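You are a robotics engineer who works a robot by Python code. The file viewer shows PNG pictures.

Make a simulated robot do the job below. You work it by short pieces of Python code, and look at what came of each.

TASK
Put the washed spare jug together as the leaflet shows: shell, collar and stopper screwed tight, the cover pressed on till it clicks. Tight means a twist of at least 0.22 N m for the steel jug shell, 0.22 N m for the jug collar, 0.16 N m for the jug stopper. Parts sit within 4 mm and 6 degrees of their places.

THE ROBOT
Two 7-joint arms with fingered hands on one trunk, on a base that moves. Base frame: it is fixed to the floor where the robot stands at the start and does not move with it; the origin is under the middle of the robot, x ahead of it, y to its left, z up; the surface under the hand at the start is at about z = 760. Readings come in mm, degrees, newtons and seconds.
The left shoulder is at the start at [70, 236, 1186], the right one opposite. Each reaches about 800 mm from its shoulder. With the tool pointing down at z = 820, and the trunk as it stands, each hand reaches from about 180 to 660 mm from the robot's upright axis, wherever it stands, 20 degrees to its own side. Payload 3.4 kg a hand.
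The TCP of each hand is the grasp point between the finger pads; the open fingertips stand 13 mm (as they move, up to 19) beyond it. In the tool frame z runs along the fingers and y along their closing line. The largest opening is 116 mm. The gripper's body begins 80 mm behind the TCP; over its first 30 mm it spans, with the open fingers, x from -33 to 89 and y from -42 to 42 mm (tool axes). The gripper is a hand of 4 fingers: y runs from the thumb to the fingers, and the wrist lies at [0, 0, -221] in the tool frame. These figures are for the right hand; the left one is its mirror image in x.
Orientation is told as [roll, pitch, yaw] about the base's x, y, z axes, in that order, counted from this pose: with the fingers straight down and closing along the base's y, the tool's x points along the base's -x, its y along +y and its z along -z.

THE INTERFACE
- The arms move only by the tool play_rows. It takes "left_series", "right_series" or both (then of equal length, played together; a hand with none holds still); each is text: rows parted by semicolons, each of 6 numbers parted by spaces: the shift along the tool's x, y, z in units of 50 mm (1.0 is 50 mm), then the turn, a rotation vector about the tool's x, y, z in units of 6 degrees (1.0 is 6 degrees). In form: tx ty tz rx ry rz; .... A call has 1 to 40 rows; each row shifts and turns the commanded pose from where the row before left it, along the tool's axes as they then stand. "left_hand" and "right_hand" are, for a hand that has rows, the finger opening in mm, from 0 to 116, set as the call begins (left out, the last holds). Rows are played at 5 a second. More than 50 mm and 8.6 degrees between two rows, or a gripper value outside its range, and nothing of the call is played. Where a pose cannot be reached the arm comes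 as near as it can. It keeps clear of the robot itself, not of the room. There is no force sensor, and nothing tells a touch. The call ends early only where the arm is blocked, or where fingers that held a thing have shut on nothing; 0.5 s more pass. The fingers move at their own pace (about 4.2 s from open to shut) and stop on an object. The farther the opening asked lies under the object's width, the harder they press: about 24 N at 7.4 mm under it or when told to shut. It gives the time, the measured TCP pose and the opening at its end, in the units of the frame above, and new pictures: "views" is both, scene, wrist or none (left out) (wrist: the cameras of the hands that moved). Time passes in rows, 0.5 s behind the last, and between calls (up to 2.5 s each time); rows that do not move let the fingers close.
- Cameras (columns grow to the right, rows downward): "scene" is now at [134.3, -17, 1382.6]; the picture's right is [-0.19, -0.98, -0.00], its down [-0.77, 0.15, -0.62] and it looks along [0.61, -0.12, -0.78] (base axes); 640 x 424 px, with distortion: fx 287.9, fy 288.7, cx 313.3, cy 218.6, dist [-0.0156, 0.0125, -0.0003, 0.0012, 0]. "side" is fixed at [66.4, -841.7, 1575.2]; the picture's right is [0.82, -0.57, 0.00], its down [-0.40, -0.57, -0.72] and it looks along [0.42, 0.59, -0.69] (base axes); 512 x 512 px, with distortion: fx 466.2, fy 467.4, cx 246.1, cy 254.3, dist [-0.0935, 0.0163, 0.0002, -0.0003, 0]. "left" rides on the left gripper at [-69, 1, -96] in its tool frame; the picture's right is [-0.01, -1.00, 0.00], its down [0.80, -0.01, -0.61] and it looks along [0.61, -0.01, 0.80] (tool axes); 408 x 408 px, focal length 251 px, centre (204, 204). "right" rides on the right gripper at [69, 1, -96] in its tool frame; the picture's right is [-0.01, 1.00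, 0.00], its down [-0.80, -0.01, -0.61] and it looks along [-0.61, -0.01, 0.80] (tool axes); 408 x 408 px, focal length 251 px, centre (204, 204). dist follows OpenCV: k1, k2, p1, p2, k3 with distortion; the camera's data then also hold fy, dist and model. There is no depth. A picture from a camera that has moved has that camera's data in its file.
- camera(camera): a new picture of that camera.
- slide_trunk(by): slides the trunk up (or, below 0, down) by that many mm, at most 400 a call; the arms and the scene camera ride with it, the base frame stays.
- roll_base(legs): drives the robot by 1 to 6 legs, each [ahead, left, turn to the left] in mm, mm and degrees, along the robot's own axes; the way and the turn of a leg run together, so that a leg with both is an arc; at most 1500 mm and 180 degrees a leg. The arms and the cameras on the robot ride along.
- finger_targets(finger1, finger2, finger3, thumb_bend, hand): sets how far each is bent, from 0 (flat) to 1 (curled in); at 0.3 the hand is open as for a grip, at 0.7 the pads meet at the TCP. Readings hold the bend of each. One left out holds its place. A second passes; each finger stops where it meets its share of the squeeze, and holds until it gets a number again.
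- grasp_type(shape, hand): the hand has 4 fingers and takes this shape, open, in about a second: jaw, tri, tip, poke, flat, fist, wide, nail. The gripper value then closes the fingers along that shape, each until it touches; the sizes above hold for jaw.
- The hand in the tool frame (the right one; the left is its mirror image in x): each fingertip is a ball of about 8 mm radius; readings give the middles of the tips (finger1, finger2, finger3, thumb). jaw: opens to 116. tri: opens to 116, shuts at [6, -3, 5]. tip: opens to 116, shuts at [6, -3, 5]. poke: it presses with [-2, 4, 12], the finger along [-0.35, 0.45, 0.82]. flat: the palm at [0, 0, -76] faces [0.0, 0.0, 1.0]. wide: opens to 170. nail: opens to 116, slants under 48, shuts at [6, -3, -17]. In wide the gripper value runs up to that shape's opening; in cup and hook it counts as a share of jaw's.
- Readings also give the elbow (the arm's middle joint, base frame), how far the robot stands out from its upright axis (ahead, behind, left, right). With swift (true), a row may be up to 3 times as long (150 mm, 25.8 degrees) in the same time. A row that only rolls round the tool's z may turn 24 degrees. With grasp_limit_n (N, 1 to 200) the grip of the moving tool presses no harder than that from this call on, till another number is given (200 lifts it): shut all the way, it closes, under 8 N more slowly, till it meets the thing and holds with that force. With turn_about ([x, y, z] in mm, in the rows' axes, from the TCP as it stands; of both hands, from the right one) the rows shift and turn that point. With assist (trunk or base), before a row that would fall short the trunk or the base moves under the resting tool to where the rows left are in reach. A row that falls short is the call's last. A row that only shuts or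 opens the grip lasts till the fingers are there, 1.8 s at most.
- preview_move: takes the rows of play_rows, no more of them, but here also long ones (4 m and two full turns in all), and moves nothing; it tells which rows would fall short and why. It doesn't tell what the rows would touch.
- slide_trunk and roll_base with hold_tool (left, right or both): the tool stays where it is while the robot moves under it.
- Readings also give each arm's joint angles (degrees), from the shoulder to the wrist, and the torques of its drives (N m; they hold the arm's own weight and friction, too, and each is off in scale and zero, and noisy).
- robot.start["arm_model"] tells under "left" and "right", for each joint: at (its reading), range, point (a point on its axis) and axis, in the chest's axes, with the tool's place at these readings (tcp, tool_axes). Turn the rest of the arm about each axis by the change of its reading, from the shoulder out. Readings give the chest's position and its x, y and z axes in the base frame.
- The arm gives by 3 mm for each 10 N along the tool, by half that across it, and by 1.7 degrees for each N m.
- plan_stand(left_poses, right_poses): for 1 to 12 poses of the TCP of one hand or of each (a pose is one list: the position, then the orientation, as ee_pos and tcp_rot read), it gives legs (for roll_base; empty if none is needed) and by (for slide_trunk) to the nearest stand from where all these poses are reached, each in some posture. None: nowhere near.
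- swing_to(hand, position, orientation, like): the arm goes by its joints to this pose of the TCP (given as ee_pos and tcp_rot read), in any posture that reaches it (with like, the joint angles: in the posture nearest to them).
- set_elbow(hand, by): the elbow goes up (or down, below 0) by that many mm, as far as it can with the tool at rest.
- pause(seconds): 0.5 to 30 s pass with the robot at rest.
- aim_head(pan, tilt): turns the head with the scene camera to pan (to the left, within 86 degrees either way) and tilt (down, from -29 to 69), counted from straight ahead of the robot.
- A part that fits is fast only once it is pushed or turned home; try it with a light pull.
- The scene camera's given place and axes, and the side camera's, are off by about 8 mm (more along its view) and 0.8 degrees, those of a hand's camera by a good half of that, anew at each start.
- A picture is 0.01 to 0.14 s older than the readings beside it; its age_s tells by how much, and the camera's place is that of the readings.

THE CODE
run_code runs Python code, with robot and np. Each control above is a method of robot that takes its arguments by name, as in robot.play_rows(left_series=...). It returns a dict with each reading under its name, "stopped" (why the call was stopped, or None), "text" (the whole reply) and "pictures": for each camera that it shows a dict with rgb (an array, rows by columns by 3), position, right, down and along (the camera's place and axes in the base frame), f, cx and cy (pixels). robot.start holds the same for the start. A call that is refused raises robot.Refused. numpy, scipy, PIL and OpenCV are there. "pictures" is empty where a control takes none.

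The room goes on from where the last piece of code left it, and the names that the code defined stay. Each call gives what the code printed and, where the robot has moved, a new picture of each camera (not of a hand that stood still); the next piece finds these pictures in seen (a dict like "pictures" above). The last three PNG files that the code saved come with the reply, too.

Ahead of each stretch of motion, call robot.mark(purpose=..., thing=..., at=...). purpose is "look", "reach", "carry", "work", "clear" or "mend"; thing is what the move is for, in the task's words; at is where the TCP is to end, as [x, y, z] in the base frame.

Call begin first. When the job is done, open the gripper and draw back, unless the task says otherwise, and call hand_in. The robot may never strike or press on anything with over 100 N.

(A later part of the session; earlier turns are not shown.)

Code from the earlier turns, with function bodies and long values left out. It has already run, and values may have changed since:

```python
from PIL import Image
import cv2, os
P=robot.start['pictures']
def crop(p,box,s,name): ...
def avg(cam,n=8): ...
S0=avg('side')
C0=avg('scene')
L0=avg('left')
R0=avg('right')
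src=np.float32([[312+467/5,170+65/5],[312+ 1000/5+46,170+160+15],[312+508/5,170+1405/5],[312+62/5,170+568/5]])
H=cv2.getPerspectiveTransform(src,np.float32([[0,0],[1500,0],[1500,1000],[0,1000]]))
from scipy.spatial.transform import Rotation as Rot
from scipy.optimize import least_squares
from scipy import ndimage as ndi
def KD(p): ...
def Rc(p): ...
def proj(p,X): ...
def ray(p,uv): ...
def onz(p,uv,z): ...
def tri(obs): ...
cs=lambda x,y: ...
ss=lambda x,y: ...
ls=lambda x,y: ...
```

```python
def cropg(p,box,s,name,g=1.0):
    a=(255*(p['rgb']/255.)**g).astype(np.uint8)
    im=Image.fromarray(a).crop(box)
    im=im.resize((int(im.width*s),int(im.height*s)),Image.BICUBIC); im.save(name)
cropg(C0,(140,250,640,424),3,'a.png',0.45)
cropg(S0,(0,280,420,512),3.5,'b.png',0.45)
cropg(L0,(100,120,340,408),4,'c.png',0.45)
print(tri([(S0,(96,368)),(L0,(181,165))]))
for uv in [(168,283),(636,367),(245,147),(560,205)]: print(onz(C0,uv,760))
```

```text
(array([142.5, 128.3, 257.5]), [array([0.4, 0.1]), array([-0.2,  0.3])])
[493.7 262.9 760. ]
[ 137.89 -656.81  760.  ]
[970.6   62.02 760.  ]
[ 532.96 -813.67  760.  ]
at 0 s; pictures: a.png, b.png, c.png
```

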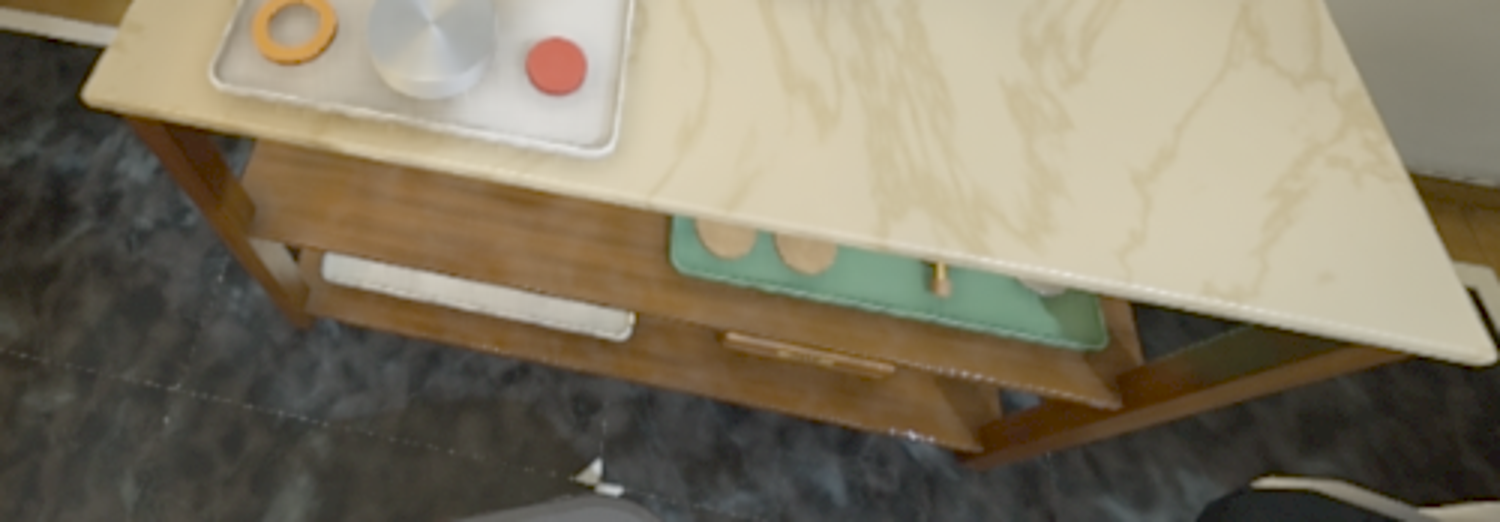

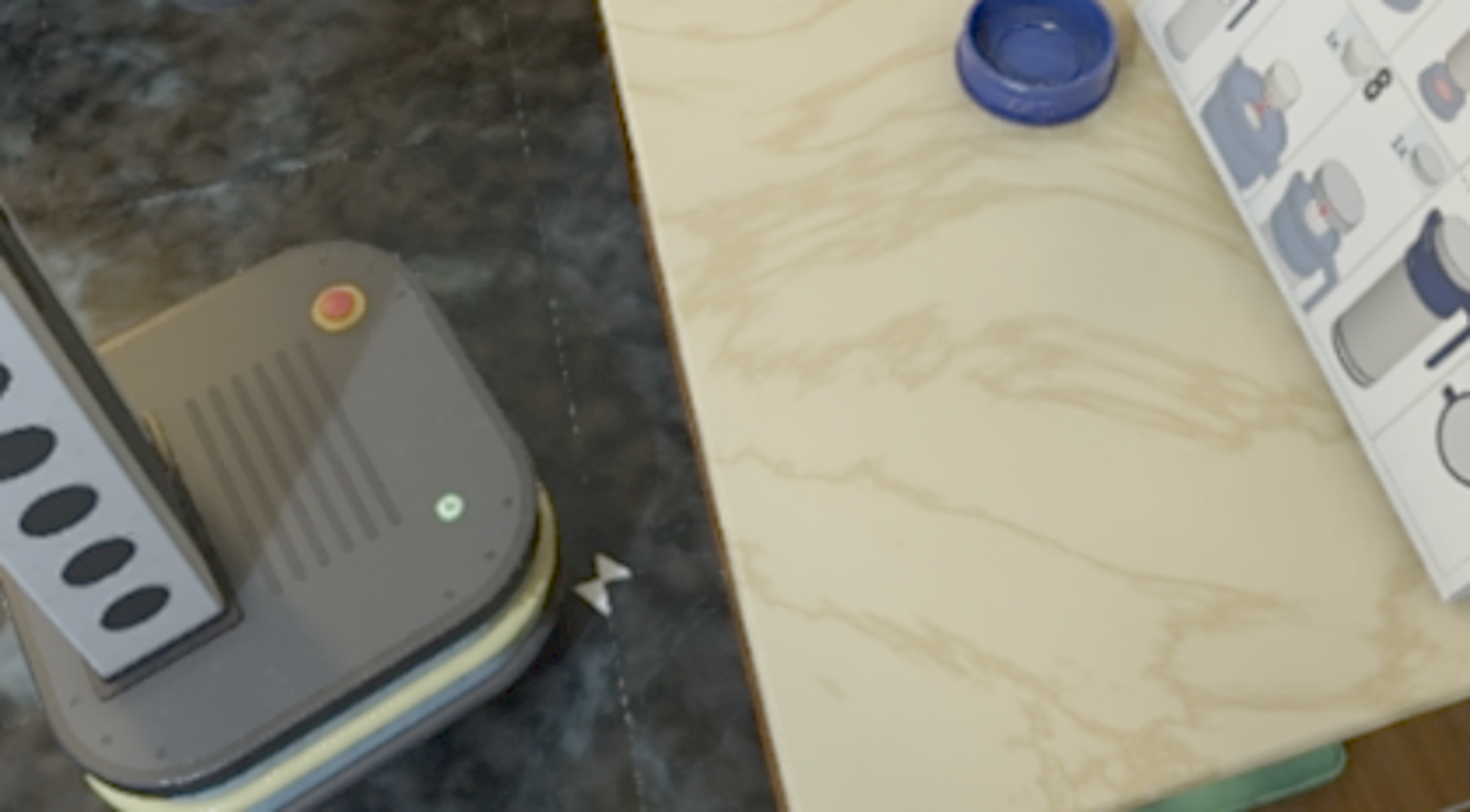

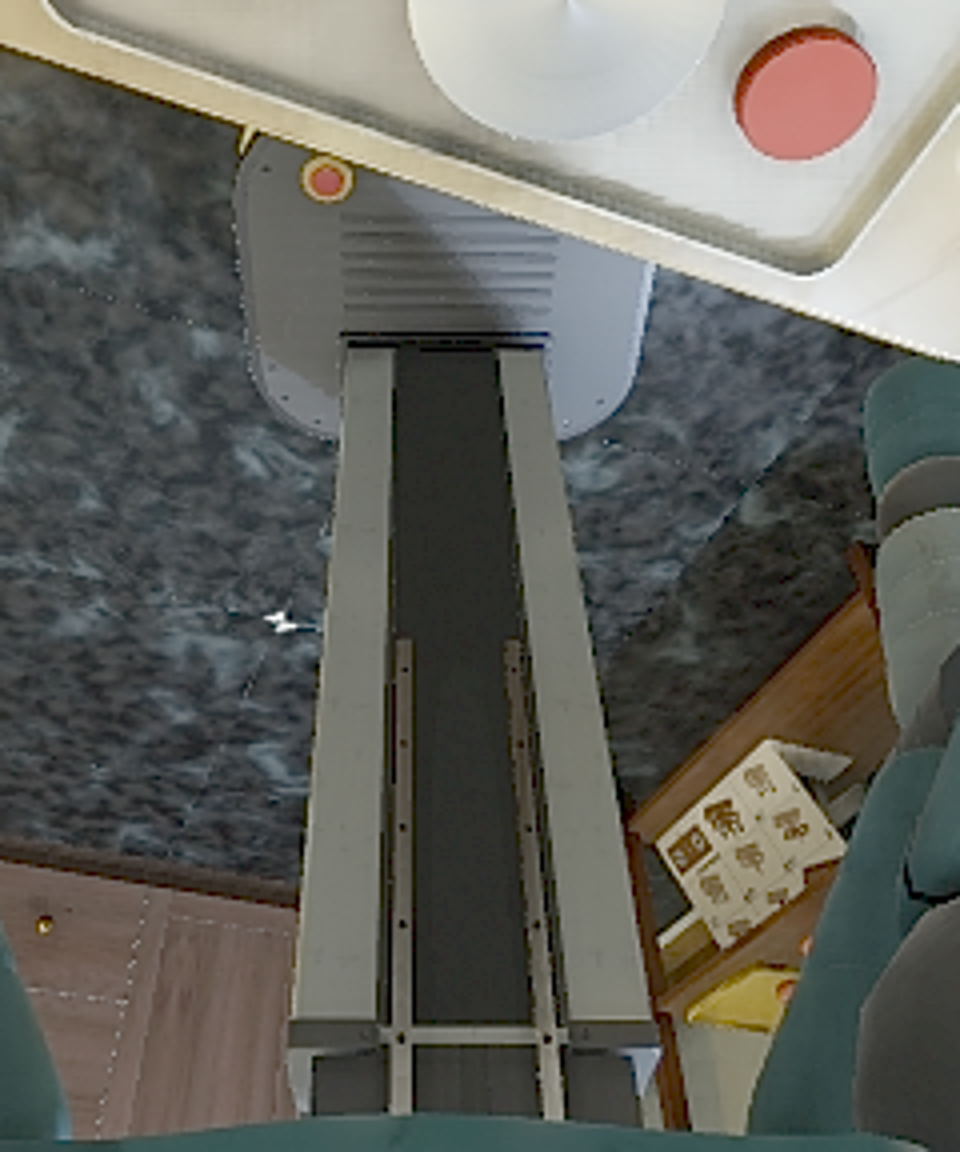

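```python
for uv in [(140+300/3,250+328/3),(140+972/3,250+468/3)]: print('foot',onz(C0,uv,0))
for xy in [(440,310),(500,415),(535,500),(480,615),(300,735),(250,275)]: print('base top',onz(S0,(xy[0]/3.5,280+xy[1]/3.5),250))
for xy in [(558,600),(510,690),(300,800)]: print('base low',onz(S0,(xy[0]/3.5,280+xy[1]/3.5),60))
R_BASE=np.diag([-1.,1,-1])
def Rof(rpy): return Rot.from_euler('xyz',rpy,degrees=True).as_matrix()@R_BASE
def rpyof(R): return Rot.from_matrix(R@R_BASE).as_euler('xyz',degrees=True)
def tips(st,h): return np.array(st[h+'_ee_pos'])+np.array(st[h+'_fingertips'])@Rof(st[h+'_tcp_rot']).T
def show(p,box,s,name,pts=[],curves=[],g=1.0):
    a=(255*(p['rgb']/255.)**g).astype(np.uint8)
    im=Image.fromarray(a).crop(box); im=np.array(im.resize((int(im.width*s),int(im.height*s)),Image.BICUBIC))
    f=lambda X:((proj(p,X)+.5-box[:2])*s)
    for X in pts:
        for u in f(X): cv2.drawMarker(im,tuple(int(v) for v in u),(255,0,255),cv2.MARKER_CROSS,12,1)
    for X in curves:
        for u in f(X): cv2.circle(im,tuple(int(v) for v in u),1,(0,255,0),-1)
    Image.fromarray(im).save(name)
def circ(c,r,n=72):
    t=np.linspace(0,2*np.pi,n,endpoint=False); return np.array(c,float)+np.c_[r*np.cos(t),r*np.sin(t),0*t]
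def ball(p,c,r=8,n=30):
    d=np.array(c)-p['position']; d/=np.linalg.norm(d); a=np.cross(d,[0.1,0.2,1]); a/=np.linalg.norm(a); b=np.cross(d,a)
    t=np.linspace(0,2*np.pi,n,endpoint=False); return c+r*(np.outer(np.cos(t),a)+np.outer(np.sin(t),b))
st=robot.start
T=np.r_[tips(st,'left'),tips(st,'right')]
show(C0,(190,130,570,240),4,'a.png',[T],[ball(C0,t) for t in T])
show(S0,(160,150,260,260),10,'b.png',[T],[ball(S0,t) for t in T])
show(R0,(0,100,408,330),4,'c.png',[T[4:]],[ball(R0,t) for t in T[4:]],g=.6)
```

```text
foot [491.29 246.61   0.  ]
foot [ 144.32 -639.41    0.  ]
base top [223.77  77.01 250.  ]
base top [221.76 -54.52 250.  ]
base top [ 210.19 -145.34  250.  ]
base top [ 125.37 -210.64  250.  ]
base top [ -37.04 -219.2   250.  ]
base top [ 86.46 217.43 250.  ]
base low [ 201.8  -148.57   60.  ]
base low [ 125.25 -199.19   60.  ]
base low [ -73.75 -182.95   60.  ]
at 0 s; pictures: a.png, b.png, c.png
```

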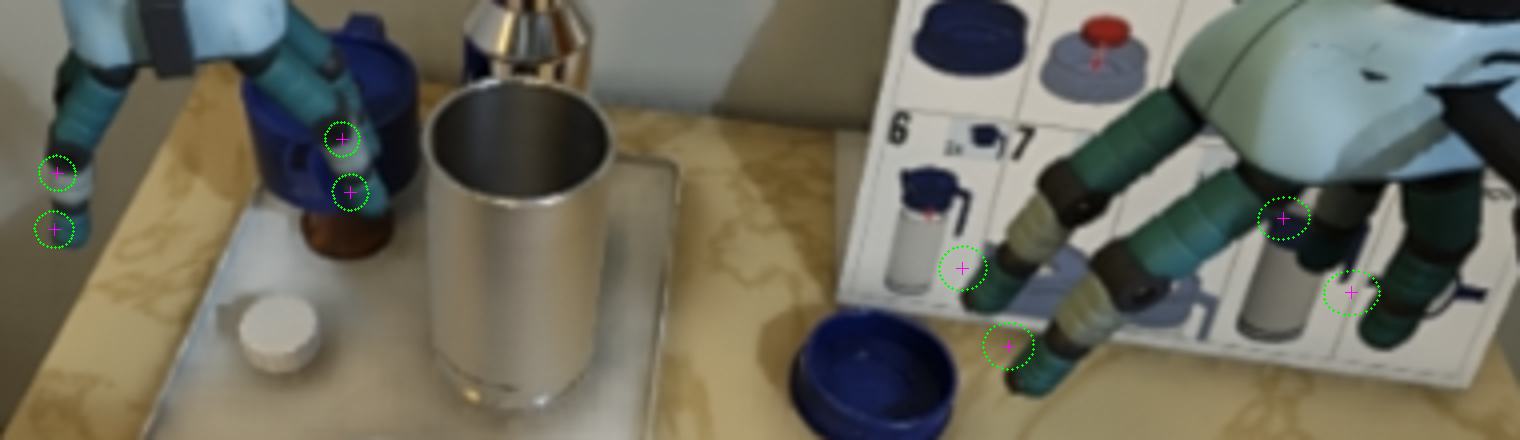

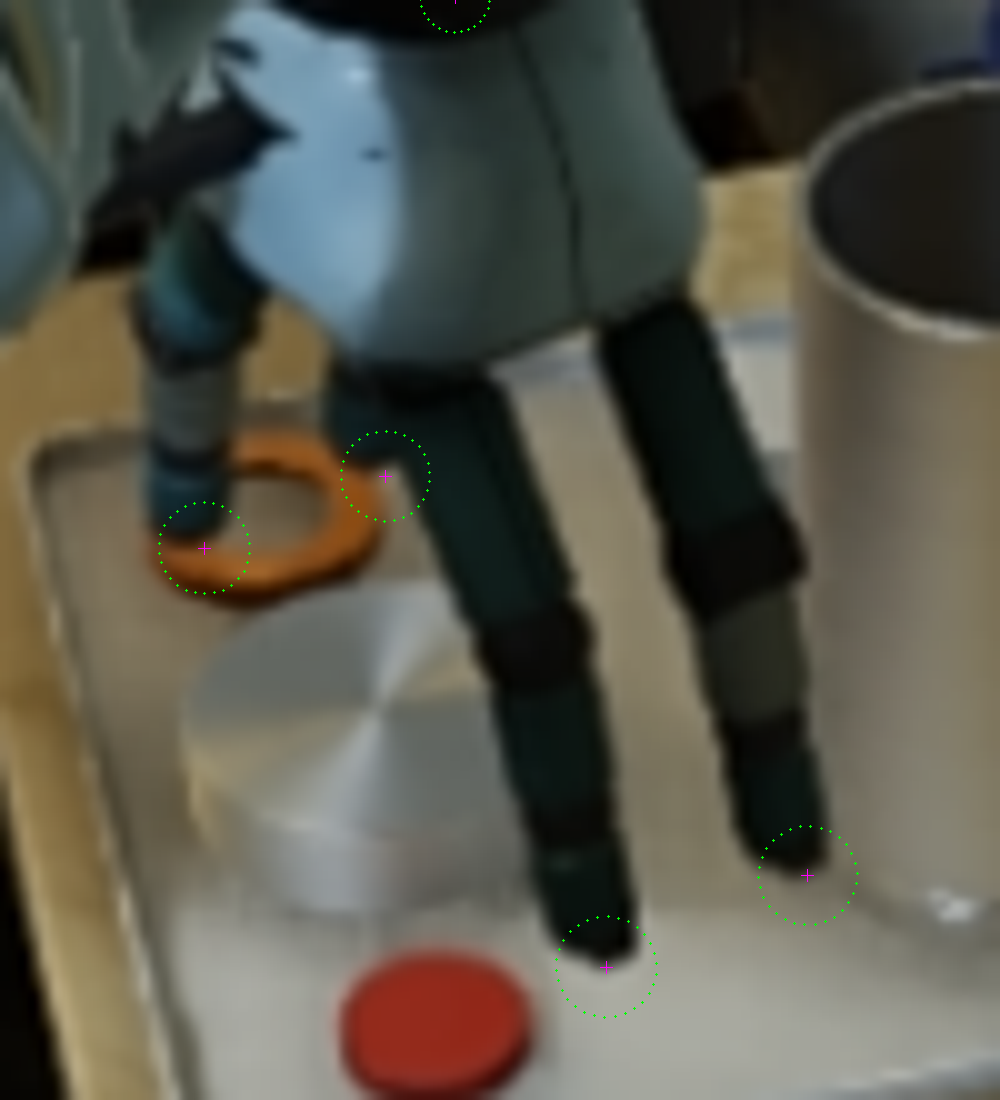

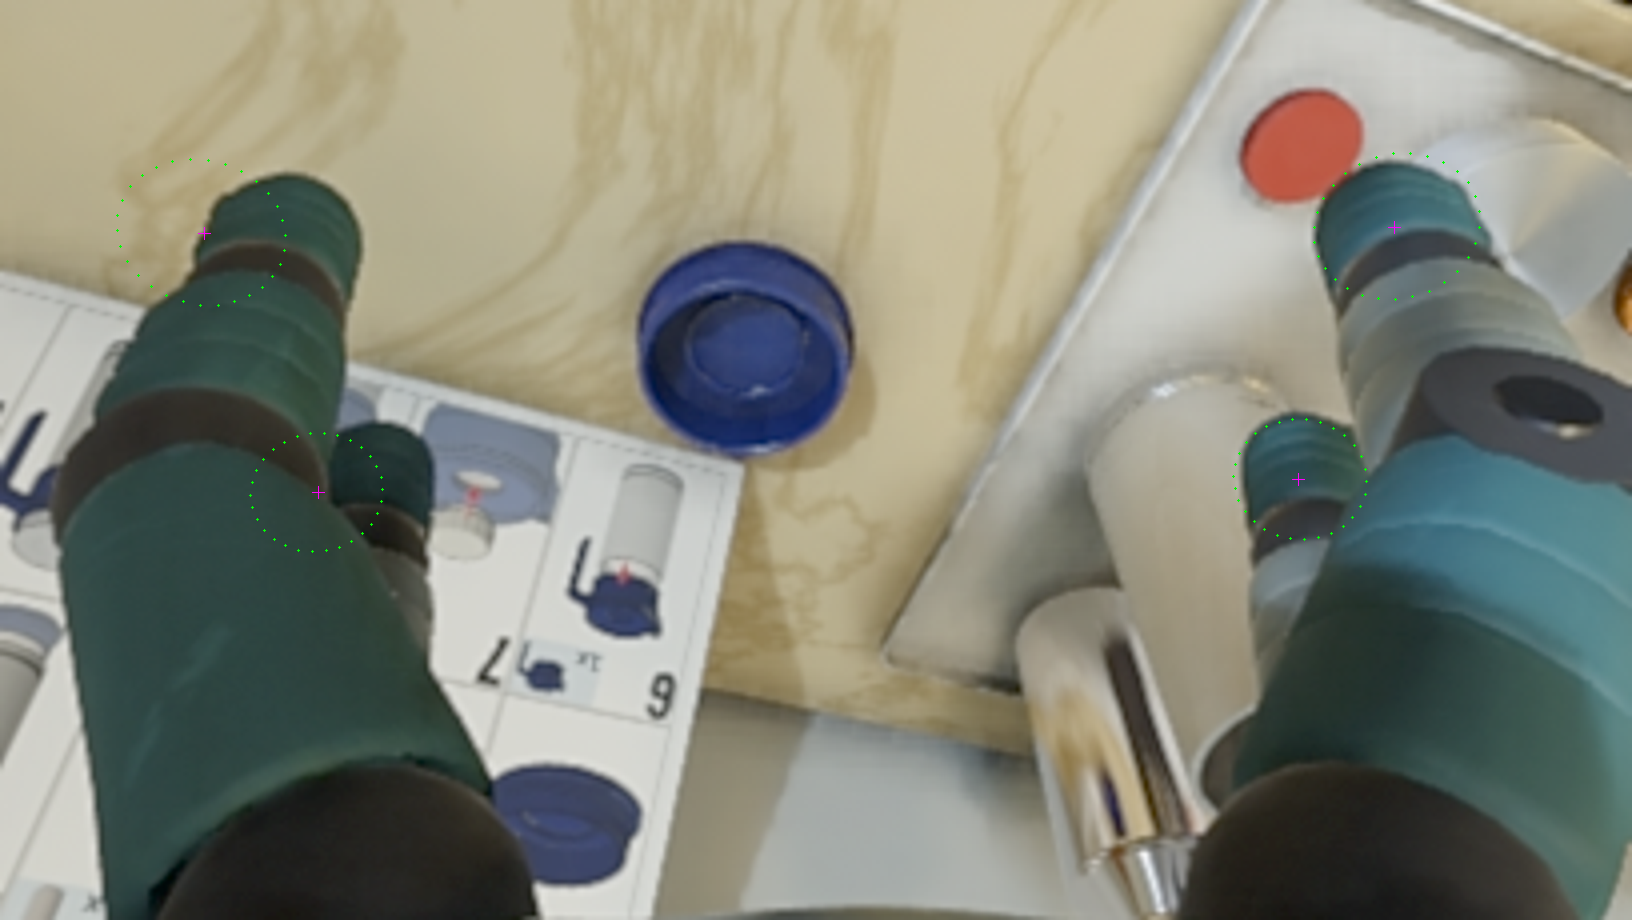

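```python
for p,n in [(S0,'side'),(C0,'scene'),(L0,'left'),(R0,'right')]: p['name']=n
CAMS=['scene','side','left','right']
ERR={c:np.zeros(6) for c in CAMS}
def fix(p,e=None):
    e=ERR[p['name']] if e is None else e
    R=Rc(p); q=dict(p); q['position']=p['position']+R.T@e[:3]
    R2=Rot.from_rotvec(np.radians(e[3:6])).as_matrix().T@R
    q['right'],q['down'],q['along']=R2; return q
NOM={'right':np.array([[19,66,5],[-19,66,5],[-19,-66,5],[19,-66,5.]])}; NOM['left']=NOM['right']*[-1,1,1]
def ntips(st,h): return np.array(st[h+'_ee_pos'])+NOM[h]@Rof(st[h+'_tcp_rot']).T
TL=ntips(st,'left'); TR=ntips(st,'right')
z=lambda box,s:(lambda x,y:(box[0]+x/s-.5,box[1]+y/s-.5))
a=z((190,130),4); b=z((160,150),10); c=z((0,100),4)
KNOWN=[(C0,TL[1],a(69,229),1.),(C0,TL[2],a(368,196),1.),(C0,TR[0],a(1031,374),1.),(C0,TR[1],a(985,292),1.),(C0,TR[2],a(1322,250),1.),(C0,TR[3],a(1385,326),1.),
 (S0,TR[0],b(186,500),.7),(S0,TR[1],b(365,422),1.),(S0,TR[2],b(783,828),.7),(S0,TR[3],b(590,920),.7),
 (R0,TR[0],c(1395,232),2),(R0,TR[1],c(1302,470),2),(R0,TR[2],c(378,478),2),(R0,TR[3],c(283,246),2)]
show(L0,(0,100,408,330),4,'c.png',[TL],[ball(L0,t) for t in TL],g=.5)
def rect(p,zz=760,x0=100,x1=950,y0=-800,y1=300,s=1.):
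    xs=np.arange(x1,x0,-s); ys=np.arange(y1,y0,-s); Y,X=np.meshgrid(ys,xs)
    W=np.c_[X.ravel(),Y.ravel(),np.full(X.size,zz)]
    uv=proj(p,W); cc=(W-p['position'])@Rc(p).T; uv[(cc[:,2]<=0)|(np.hypot(cc[:,0],cc[:,1])>1.5*cc[:,2])]=-10
    uv=uv.astype(np.float32).reshape(X.shape+(2,))
    return cv2.remap(p['rgb'],uv[...,0],uv[...,1],cv2.INTER_CUBIC)
Image.fromarray(np.vstack([np.hstack([rect(C0),rect(S0)]),np.hstack([rect(L0),rect(R0)])])).resize((1650,1275)).save('a.png')
```

```text
at 0 s; pictures: c.png, a.png
```

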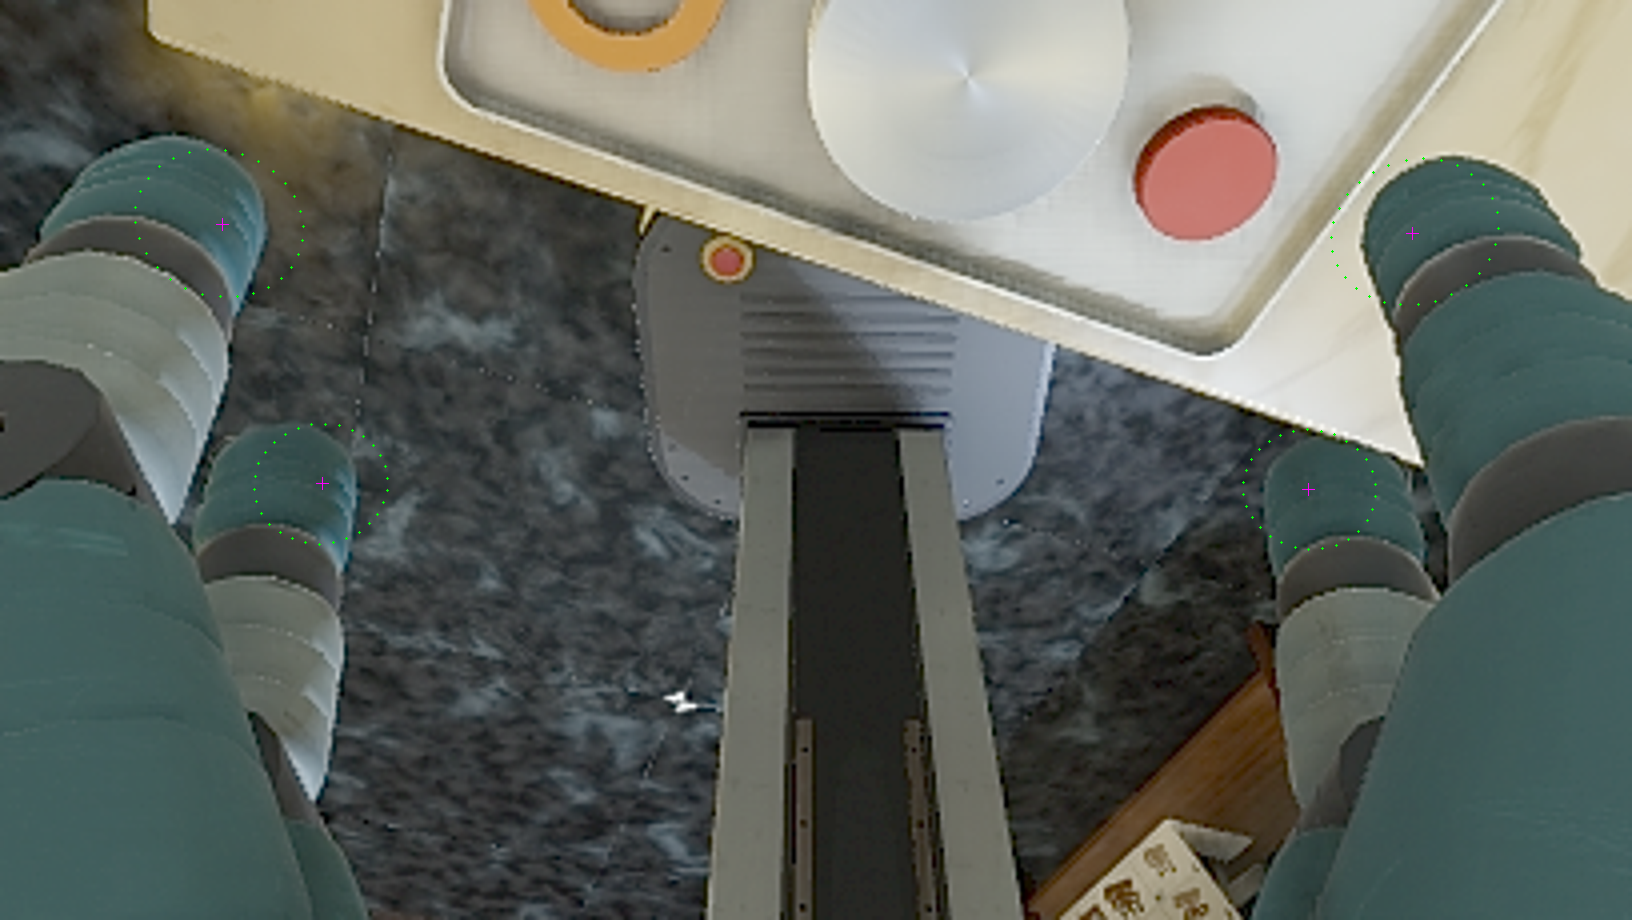

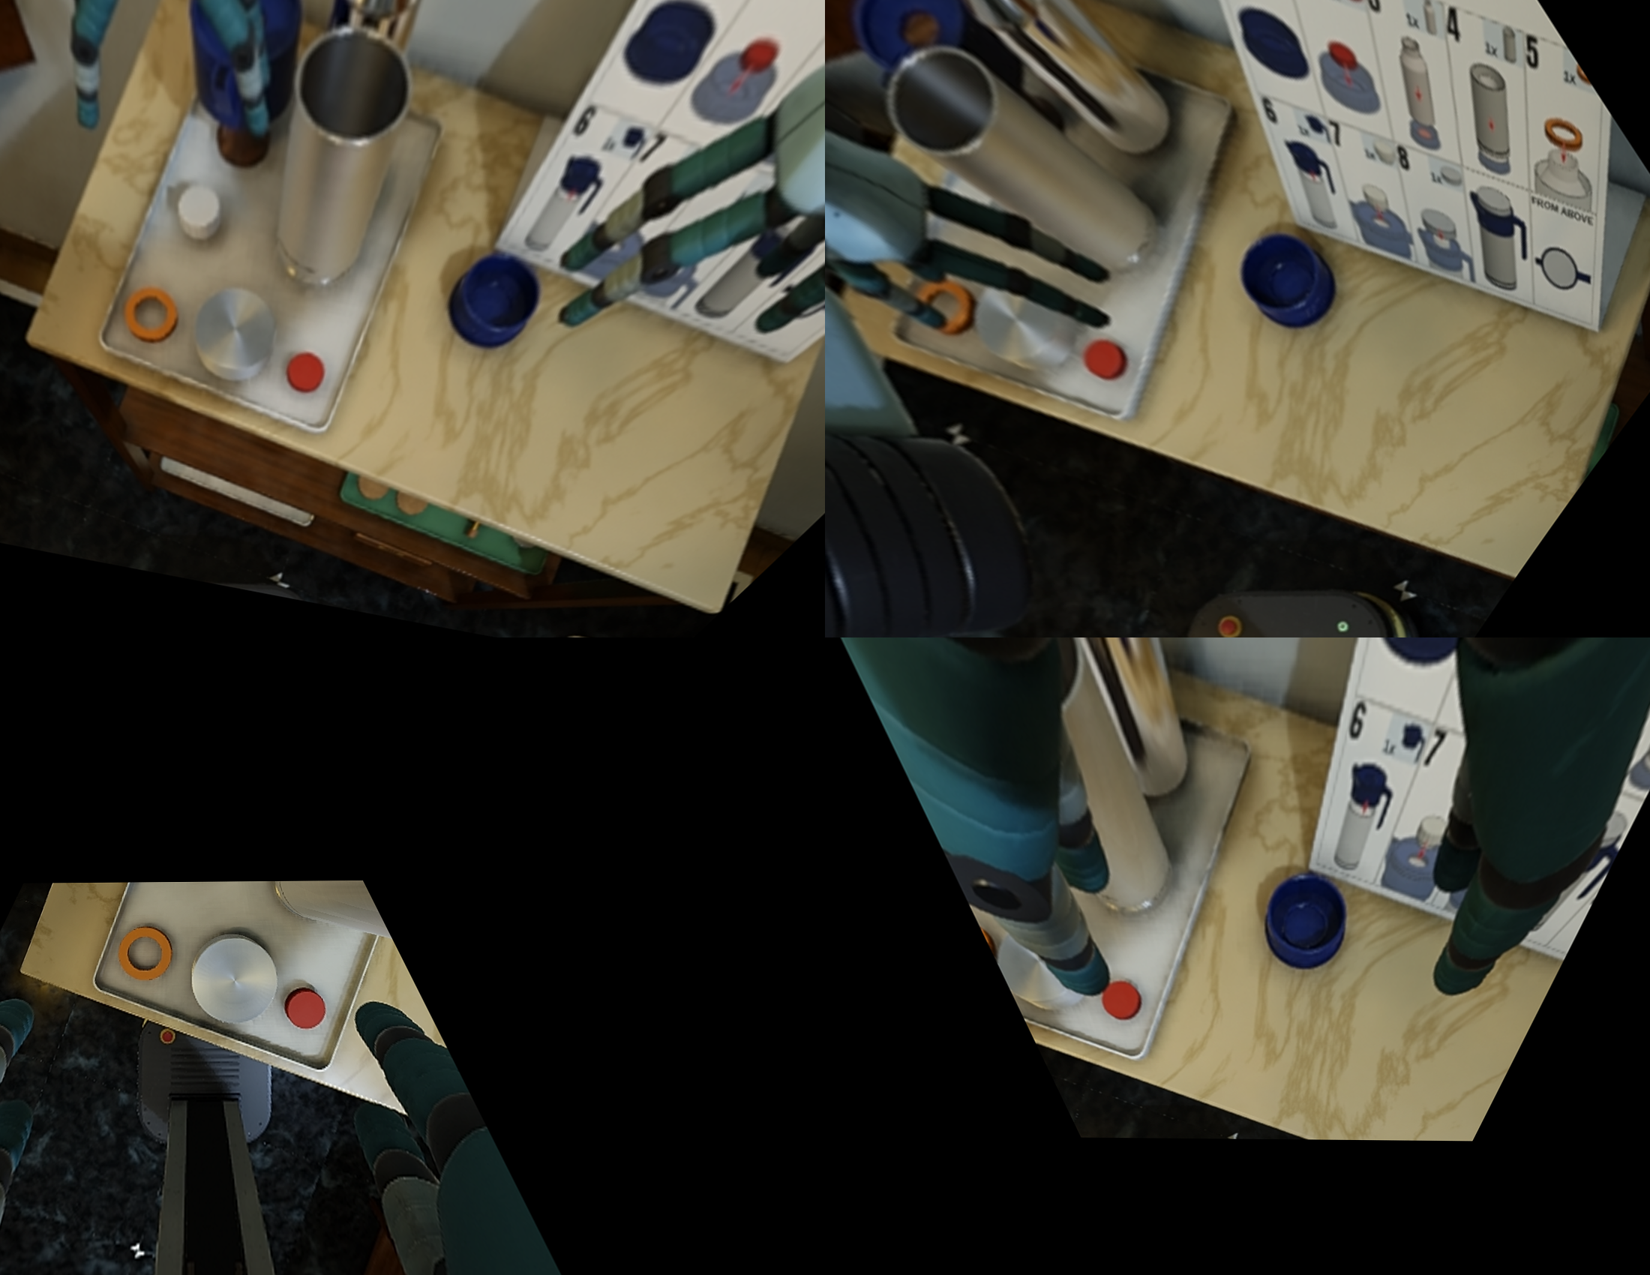

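```python
KNOWN+=[(L0,TL[0],c(178,212),2),(L0,TL[1],c(288,484),2),(L0,TL[2],c(1335,494),2),(L0,TL[3],c(1452,235),2)]
from scipy.sparse import lil_matrix
ZT=760.
def patch(p,x,y,h,zz=None,s=1.):
    zz=ZT if zz is None else zz
    g=np.arange(-h,h+1)*s; X,Y=np.meshgrid(x+g,y+g,indexing='ij')
    W=np.c_[X.ravel(),Y.ravel(),np.full(X.size,zz)]; q=fix(p)
    cc=(W-q['position'])@Rc(q).T
    if (cc[:,2]<=0).any() or (np.hypot(cc[:,0],cc[:,1])>1.45*cc[:,2]).any(): return None
    uv=proj(q,W); H,Wd=p['rgb'].shape[:2]
    if uv.min()<1 or uv[:,0].max()>Wd-2 or uv[:,1].max()>H-2: return None
    uv=uv.astype(np.float32).reshape(X.shape+(2,))
    im=cv2.remap(p['rgb'].astype(np.float32),uv[...,0],uv[...,1],cv2.INTER_CUBIC)
    r,g_,b_=im[...,0],im[...,1],im[...,2]
    ok=(r>g_*1.01)&(r<g_*1.35)&(g_>b_*1.15)&(r>60)
    if ok.mean()<.995: return None
    f=np.log(b_+5)-0.5*np.log(r+5)
    return (ndi.gaussian_filter(f,1.5)-ndi.gaussian_filter(f,10)).astype(np.float32)
def texmatch(ref,others,h=22,w=8,step=30,th=.8):
    out=[]
    for x in np.arange(150,900,step):
      for y in np.arange(-800,280,step):
        A=patch(ref,x,y,h)
        if A is None or A.std()<.012: continue
        gy,gx=np.gradient(A); ev=np.linalg.eigvalsh(np.cov(np.array([gx.ravel(),gy.ravel()])))
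        if ev[0]/ev[1]<.1: continue
        obs=[(ref,proj(fix(ref),[x,y,ZT])[0],.4)]
        for p in others:
            B=patch(p,x,y,h+w)
            if B is None: continue
            m=cv2.matchTemplate(B,A,cv2.TM_CCOEFF_NORMED); i,j=np.unravel_index(m.argmax(),m.shape)
            if m[i,j]<th or i in(0,2*w) or j in (0,2*w): continue
            di=.5*(m[i-1,j]-m[i+1,j])/(m[i-1,j]-2*m[i,j]+m[i+1,j]); dj=.5*(m[i,j-1]-m[i,j+1])/(m[i,j-1]-2*m[i,j]+m[i,j+1])
            X=np.array([x+i+di-w,y+j+dj-w,ZT]); sg=max(.4,.6*p['f']/np.linalg.norm(X-p['position']))
            obs.append((p,proj(fix(p),X)[0],sg))
        if len(obs)>1: out.append(obs)
    return out
PTS={'pad':[(C0,cs(678,858),.6),(S0,ss(321,796),.6),(L0,ls(967,574),.8),(R0,(130+978/5-.5,60+382/5-.5),.6)],
'cover':[(C0,cs(471,793),.5),(S0,ss(287,604),.5),(L0,ls(728,476),.5)],
'ring':[(C0,cs(241,793),.6),(S0,ss(219,489),.8),(L0,ls(382,359),1)],
'shell':[(C0,cs(650,325),.7),(S0,ss(673,305),.7)],'liner':[(C0,cs(663,97),.7),(S0,ss(1004,181),.7)],
'estop':[(S0,(338/3.5-.5,280+303/3.5-.5),.7),(L0,c(727,258),.7)],
'floormark':[(S0,(603/3.5-.5,280+583/3.5-.5),1.),(C0,(140+599/3-.5,250+484/3-.5),1.)],
'leafBL':[(C0,cs(1047,527),.7),(S0,ss(1050,985),.7),(R0,(130+281/5-.5,60+781/5-.5),.7)]}
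PRI={'scene':[5,5,9,.6,.6,.6],'side':[5,5,9,.6,.6,.6],'left':[3,3,5,.35,.35,.35],'right':[3,3,5,.35,.35,.35]}
TEX=[]
def bundle(verbose=True):
    global ZT
    names=list(PTS); pics={}
    X0=[tri([(fix(p),uv) for p,uv,s in PTS[n]])[0] for n in names]
    T0=[onz(fix(o[0][0]),o[0][1],ZT)[:2] for o in TEX]
    def add(p,i,uv,s): pics.setdefault(id(p),[p,[],[],[]]); e=pics[id(p)]; e[1].append(i); e[2].append(uv); e[3].append(s)
    for i,n in enumerate(names):
        for p,uv,s in PTS[n]: add(p,i,uv,s)
    for i,o in enumerate(TEX):
        for p,uv,s in o: add(p,len(names)+i,uv,s)
    for i,(p,X,uv,s) in enumerate(KNOWN): add(p,len(names)+len(TEX)+i,uv,s)
    KX=np.array([k[1] for k in KNOWN]); pl=list(pics.values()); n0=25+6*len(pl)
    def res(x):
        E=x[:24].reshape(4,6); N=x[25:n0].reshape(-1,6); X=x[n0:n0+3*len(names)].reshape(-1,3); T=x[n0+3*len(names):].reshape(-1,2)
        A=np.r_[X,np.c_[T,np.full(len(T),x[24])],KX]
        r=[(E/np.array([PRI[c] for c in CAMS])).ravel(),[(x[24]-760)/4],(N/[.4,.4,.4,.07,.07,.07]).ravel()]
        for k,(p,I,uv,s) in enumerate(pl): r.append(((proj(fix(p,E[CAMS.index(p['name'])]+N[k]),A[I])-uv)/np.array(s)[:,None]).ravel())
        return np.concatenate(r)
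    x=np.r_[np.concatenate([ERR[c] for c in CAMS]),ZT,np.zeros(6*len(pl)),np.ravel(X0),np.ravel(T0)]
    m=len(res(x)); Sp=lil_matrix((m,len(x)),dtype=int)
    for i in range(n0): Sp[i,i]=1
    row=n0
    for k,(p,I,uv,s) in enumerate(pl):
        ci=CAMS.index(p['name']); Sp[row:row+2*len(I),6*ci:6*ci+6]=1; Sp[row:row+2*len(I),25+6*k:31+6*k]=1; Sp[row:row+2*len(I),24]=1
        for i in I:
            if i<len(names): Sp[row:row+2,n0+3*i:n0+3*i+3]=1
            elif i<len(names)+len(TEX): j=n0+3*len(names)+2*(i-len(names)); Sp[row:row+2,j:j+2]=1
            row+=2
    from scipy.optimize._numdiff import approx_derivative,group_columns
    Sp=Sp.tocsr(); grp=group_columns(Sp)
    for it in range(8):
        r=res(x); J=approx_derivative(res,x,method='2-point',abs_step=1e-4,sparsity=(Sp,grp)).toarray()
        w=1/np.sqrt(1+(r/2)**2); w[:n0]=1; J=J*w[:,None]; Hh=J.T@J; x=x-np.linalg.solve(Hh,J.T@(r*w))
    sd=np.sqrt(np.diag(np.linalg.inv(Hh)))
    for i,cn in enumerate(CAMS): ERR[cn]=x[6*i:6*i+6].copy()
    ZT=x[24]
    if verbose:
        for i,cn in enumerate(CAMS): print(cn,ERR[cn],'+-',sd[6*i:6*i+6])
        print('ZT',ZT,sd[24],'rms',res(x).std(),len(TEX))
        for i,n in enumerate(names): print(n,x[n0+3*i:n0+3*i+3],sd[n0+3*i:n0+3*i+3])
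bundle(False)
TEX=texmatch(S0,[C0,R0,L0]); bundle(False)
TEX=texmatch(S0,[C0,R0,L0],w=4); bundle()
```

```text
scene [ 1.17 -0.65  5.76  0.53 -0.82 -1.49] +- [1.43 1.21 1.25 0.12 0.14 0.13]
side [-0.52 -1.16 -5.43 -0.75  0.27  0.31] +- [2.   1.75 2.84 0.12 0.14 0.15]
left [-0.17 -0.49  7.16 -0.11  0.22 -0.07] +- [0.91 0.81 0.83 0.25 0.24 0.24]
right [-3.8   1.21 -7.62  0.27 -0.14  0.02] +- [0.8  0.76 0.82 0.14 0.15 0.15]
ZT 759.1179719586164 1.1823329594528824 rms 0.3628853549580019 94
pad [ 459.27 -101.75  769.91] [1.11 1.01 1.73]
cover [500.5   -8.38 788.89] [1.03 0.93 1.62]
ring [529.75 103.05 768.88] [1.38 1.41 2.43]
shell [ 627.92 -114.05  953.15] [2.33 1.57 2.15]
liner [ 771.32 -145.4   974.8 ] [2.88 1.8  2.17]
estop [139.   123.18 246.58] [2.81 4.5  7.58]
floormark [ 242.47 -147.31   -7.2 ] [ 3.2   3.68 11.52]
leafBL [ 640.74 -350.88  760.84] [2.35 1.43 2.75]
at 0 s; pictures: none, as the robot has not moved
```

```python
def cres(p,uv,c,r):
    q=fix(p); X=np.atleast_2d(onz(q,uv,c[2])); d=X-c; n=d/np.linalg.norm(d,axis=1)[:,None]
    P0=proj(q,c+r*n); t=np.c_[-n[:,1],n[:,0],0*n[:,0]]; tt=proj(q,c+r*n+t*.1)-P0; tt/=np.linalg.norm(tt,axis=1)[:,None]
    e=np.array(uv)-P0; return e[:,0]*tt[:,1]-e[:,1]*tt[:,0]
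def cfit(obs,x0,free=(1,1,1,1),pr=True):
    x0=np.array(x0,float); fr=np.array(free,bool)
    def f(v):
        x=x0.copy(); x[fr]=v; return np.concatenate([cres(p,uv,x[:3],x[3]) for p,uv in obs])
    s=least_squares(f,x0[fr],loss='soft_l1',f_scale=.4); x=x0.copy(); x[fr]=s.x
    if pr: print(x,'rms',round(np.median(abs(f(s.x)))*1.48,2),'n',len(s.fun))
    return x
def snap(p,x,w=2.,rng=None,n=72,feat=None,sign=0):
    q=fix(p); t=np.arange(n)*360/n
    if rng is not None: t=np.array([v for v in t if any((v-a)%360<=(b-a) for a,b in rng)])
    t=np.radians(t); nn=np.c_[np.cos(t),np.sin(t),0*t]; P0=proj(q,x[:3]+x[3]*nn); P1=proj(q,x[:3]+(x[3]+.1)*nn)
    tt=proj(q,x[:3]+x[3]*nn+.1*np.c_[-nn[:,1],nn[:,0],0*t])-P0; N=np.c_[tt[:,1],-tt[:,0]]; N/=np.linalg.norm(N,axis=1)[:,None]; N*=np.sign(((P1-P0)*N).sum(1))[:,None]
    im=p['rgb'].astype(np.float32); im=im if feat is None else feat(im)[...,None]
    s=np.arange(-w-.5,w+.51,.1); U=P0[:,None]+N[:,None]*s[None,:,None]
    v=np.stack([ndi.map_coordinates(im[...,k],[U[...,1],U[...,0]],order=3,mode='nearest') for k in range(im.shape[2])],-1)
    d=v[:,10:]-v[:,:-10]; g=np.linalg.norm(d,axis=2) if sign==0 else sign*d.sum(2)
    k=g.argmax(1); H,W=im.shape[:2]; ok=(k>0)&(k<g.shape[1]-1)&(P0.min(1)>2)&(P0[:,0]<W-3)&(P0[:,1]<H-3)&(g.max(1)>.3*np.median(g.max(1)))
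    return (P0+N*s[5:-5][k][:,None])[ok]
def auto(views,x0,free=(1,1,1,1),w=2.,feat=None,sign=0):
    x=np.array(x0,float)
    for i,ww in enumerate([w,w,min(w,1.5)]):
        obs=[(p,snap(p,x,ww,r,feat=feat,sign=sign)) for p,r in views]; x=cfit(obs,x,free,i==2)
    return x
M=lambda f,l:[f(*v) for v in l]
rs=z((130,60),5); c10=z((235,105),10)
print('shell rim inner'); auto([(C0,None),(S0,None)],[628,-114,953,46],sign=1)
print('base top outer'); bt=cfit([(S0,M(ss,[(884,919),(800,940),(765,975),(985,955),(1014,1010),(870,1120),(790,1092),(970,1092)])),(R0,M(rs,[(278,772),(190,740),(152,680),(370,738),(408,670),(280,550)])),(C0,M(cs,[(1090,535),(1030,552),(1160,556),(1196,620),(1110,684)]))],[545,-335,797,46])
print('base foot'); bf=cfit([(S0,M(ss,[(738,1060),(760,1122),(810,1162),(880,1176),(950,1160),(1000,1118),(1018,1060)])),(R0,M(rs,[(148,600),(185,538),(280,500),(375,540),(417,610)])),(C0,M(cs,[(990,630),(1020,688),(1100,722),(1170,700)]))],[545,-335,760,52])
print('liner top'); lt=cfit([(S0,M(ss,[(947,180),(1060,180),(1004,211),(1000,151),(965,203),(1045,203)])),(C0,M(c10,[(783,145),(970,145),(875,190),(875,95),(810,178),(945,178)]))],[771,-145,975,18])
red=lambda im:im[...,0]-im[...,1]
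print('pad'); pad=auto([(C0,None),(S0,None),(L0,None),(R0,None)],[459,-102,770,21],feat=red,sign=-1)
print('ring'); ring=auto([(C0,None),(L0,None)],[530,103,768,33],feat=lambda im:im[...,0]-im[...,2],sign=-1)
print('ring in'); auto([(C0,None),(L0,None)],[530,103,768,22],feat=lambda im:im[...,0]-im[...,2],sign=1)
print('cover'); cov=auto([(L0,None)],[500.5,-8.4,789,49],free=(1,1,0,1))
cur=[circ(bt[:3],bt[3]),circ(bf[:3],bf[3]),circ([628,-114,953],52),circ([628,-114,763],52),circ([771,-145,975],21),circ([771,-145,953],21),circ([771,-145,925],39),circ([771,-145,763],39),circ(cov[:3],cov[3]),circ([*cov[:2],763],cov[3])]
show(fix(S0),(150,120,360,330),6,'a.png',[],cur,g=.7)
show(fix(C0),(190,100,440,320),6,'b.png',[],cur,g=.7)
```

```text
shell rim inner
[ 627.53 -113.76  954.32   49.48] rms 0.15 n 143
base top outer
[ 558.33 -345.    791.65   49.47] rms 0.58 n 19
base foot
[ 557.26 -344.43  764.27   52.76] rms 0.32 n 16
liner top
[ 770.48 -145.57  975.63   22.91] rms 0.18 n 12
pad
[ 458.4  -102.06  772.35   24.35] rms 0.44 n 284
ring
[528.31 102.71 772.26  33.46] rms 0.15 n 144
ring in
[528.5  102.77 772.82  21.41] rms 0.15 n 144
cover
[500.18  -8.21 789.    51.29] rms 0.3 n 67
at 0 s; pictures: a.png, b.png
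```

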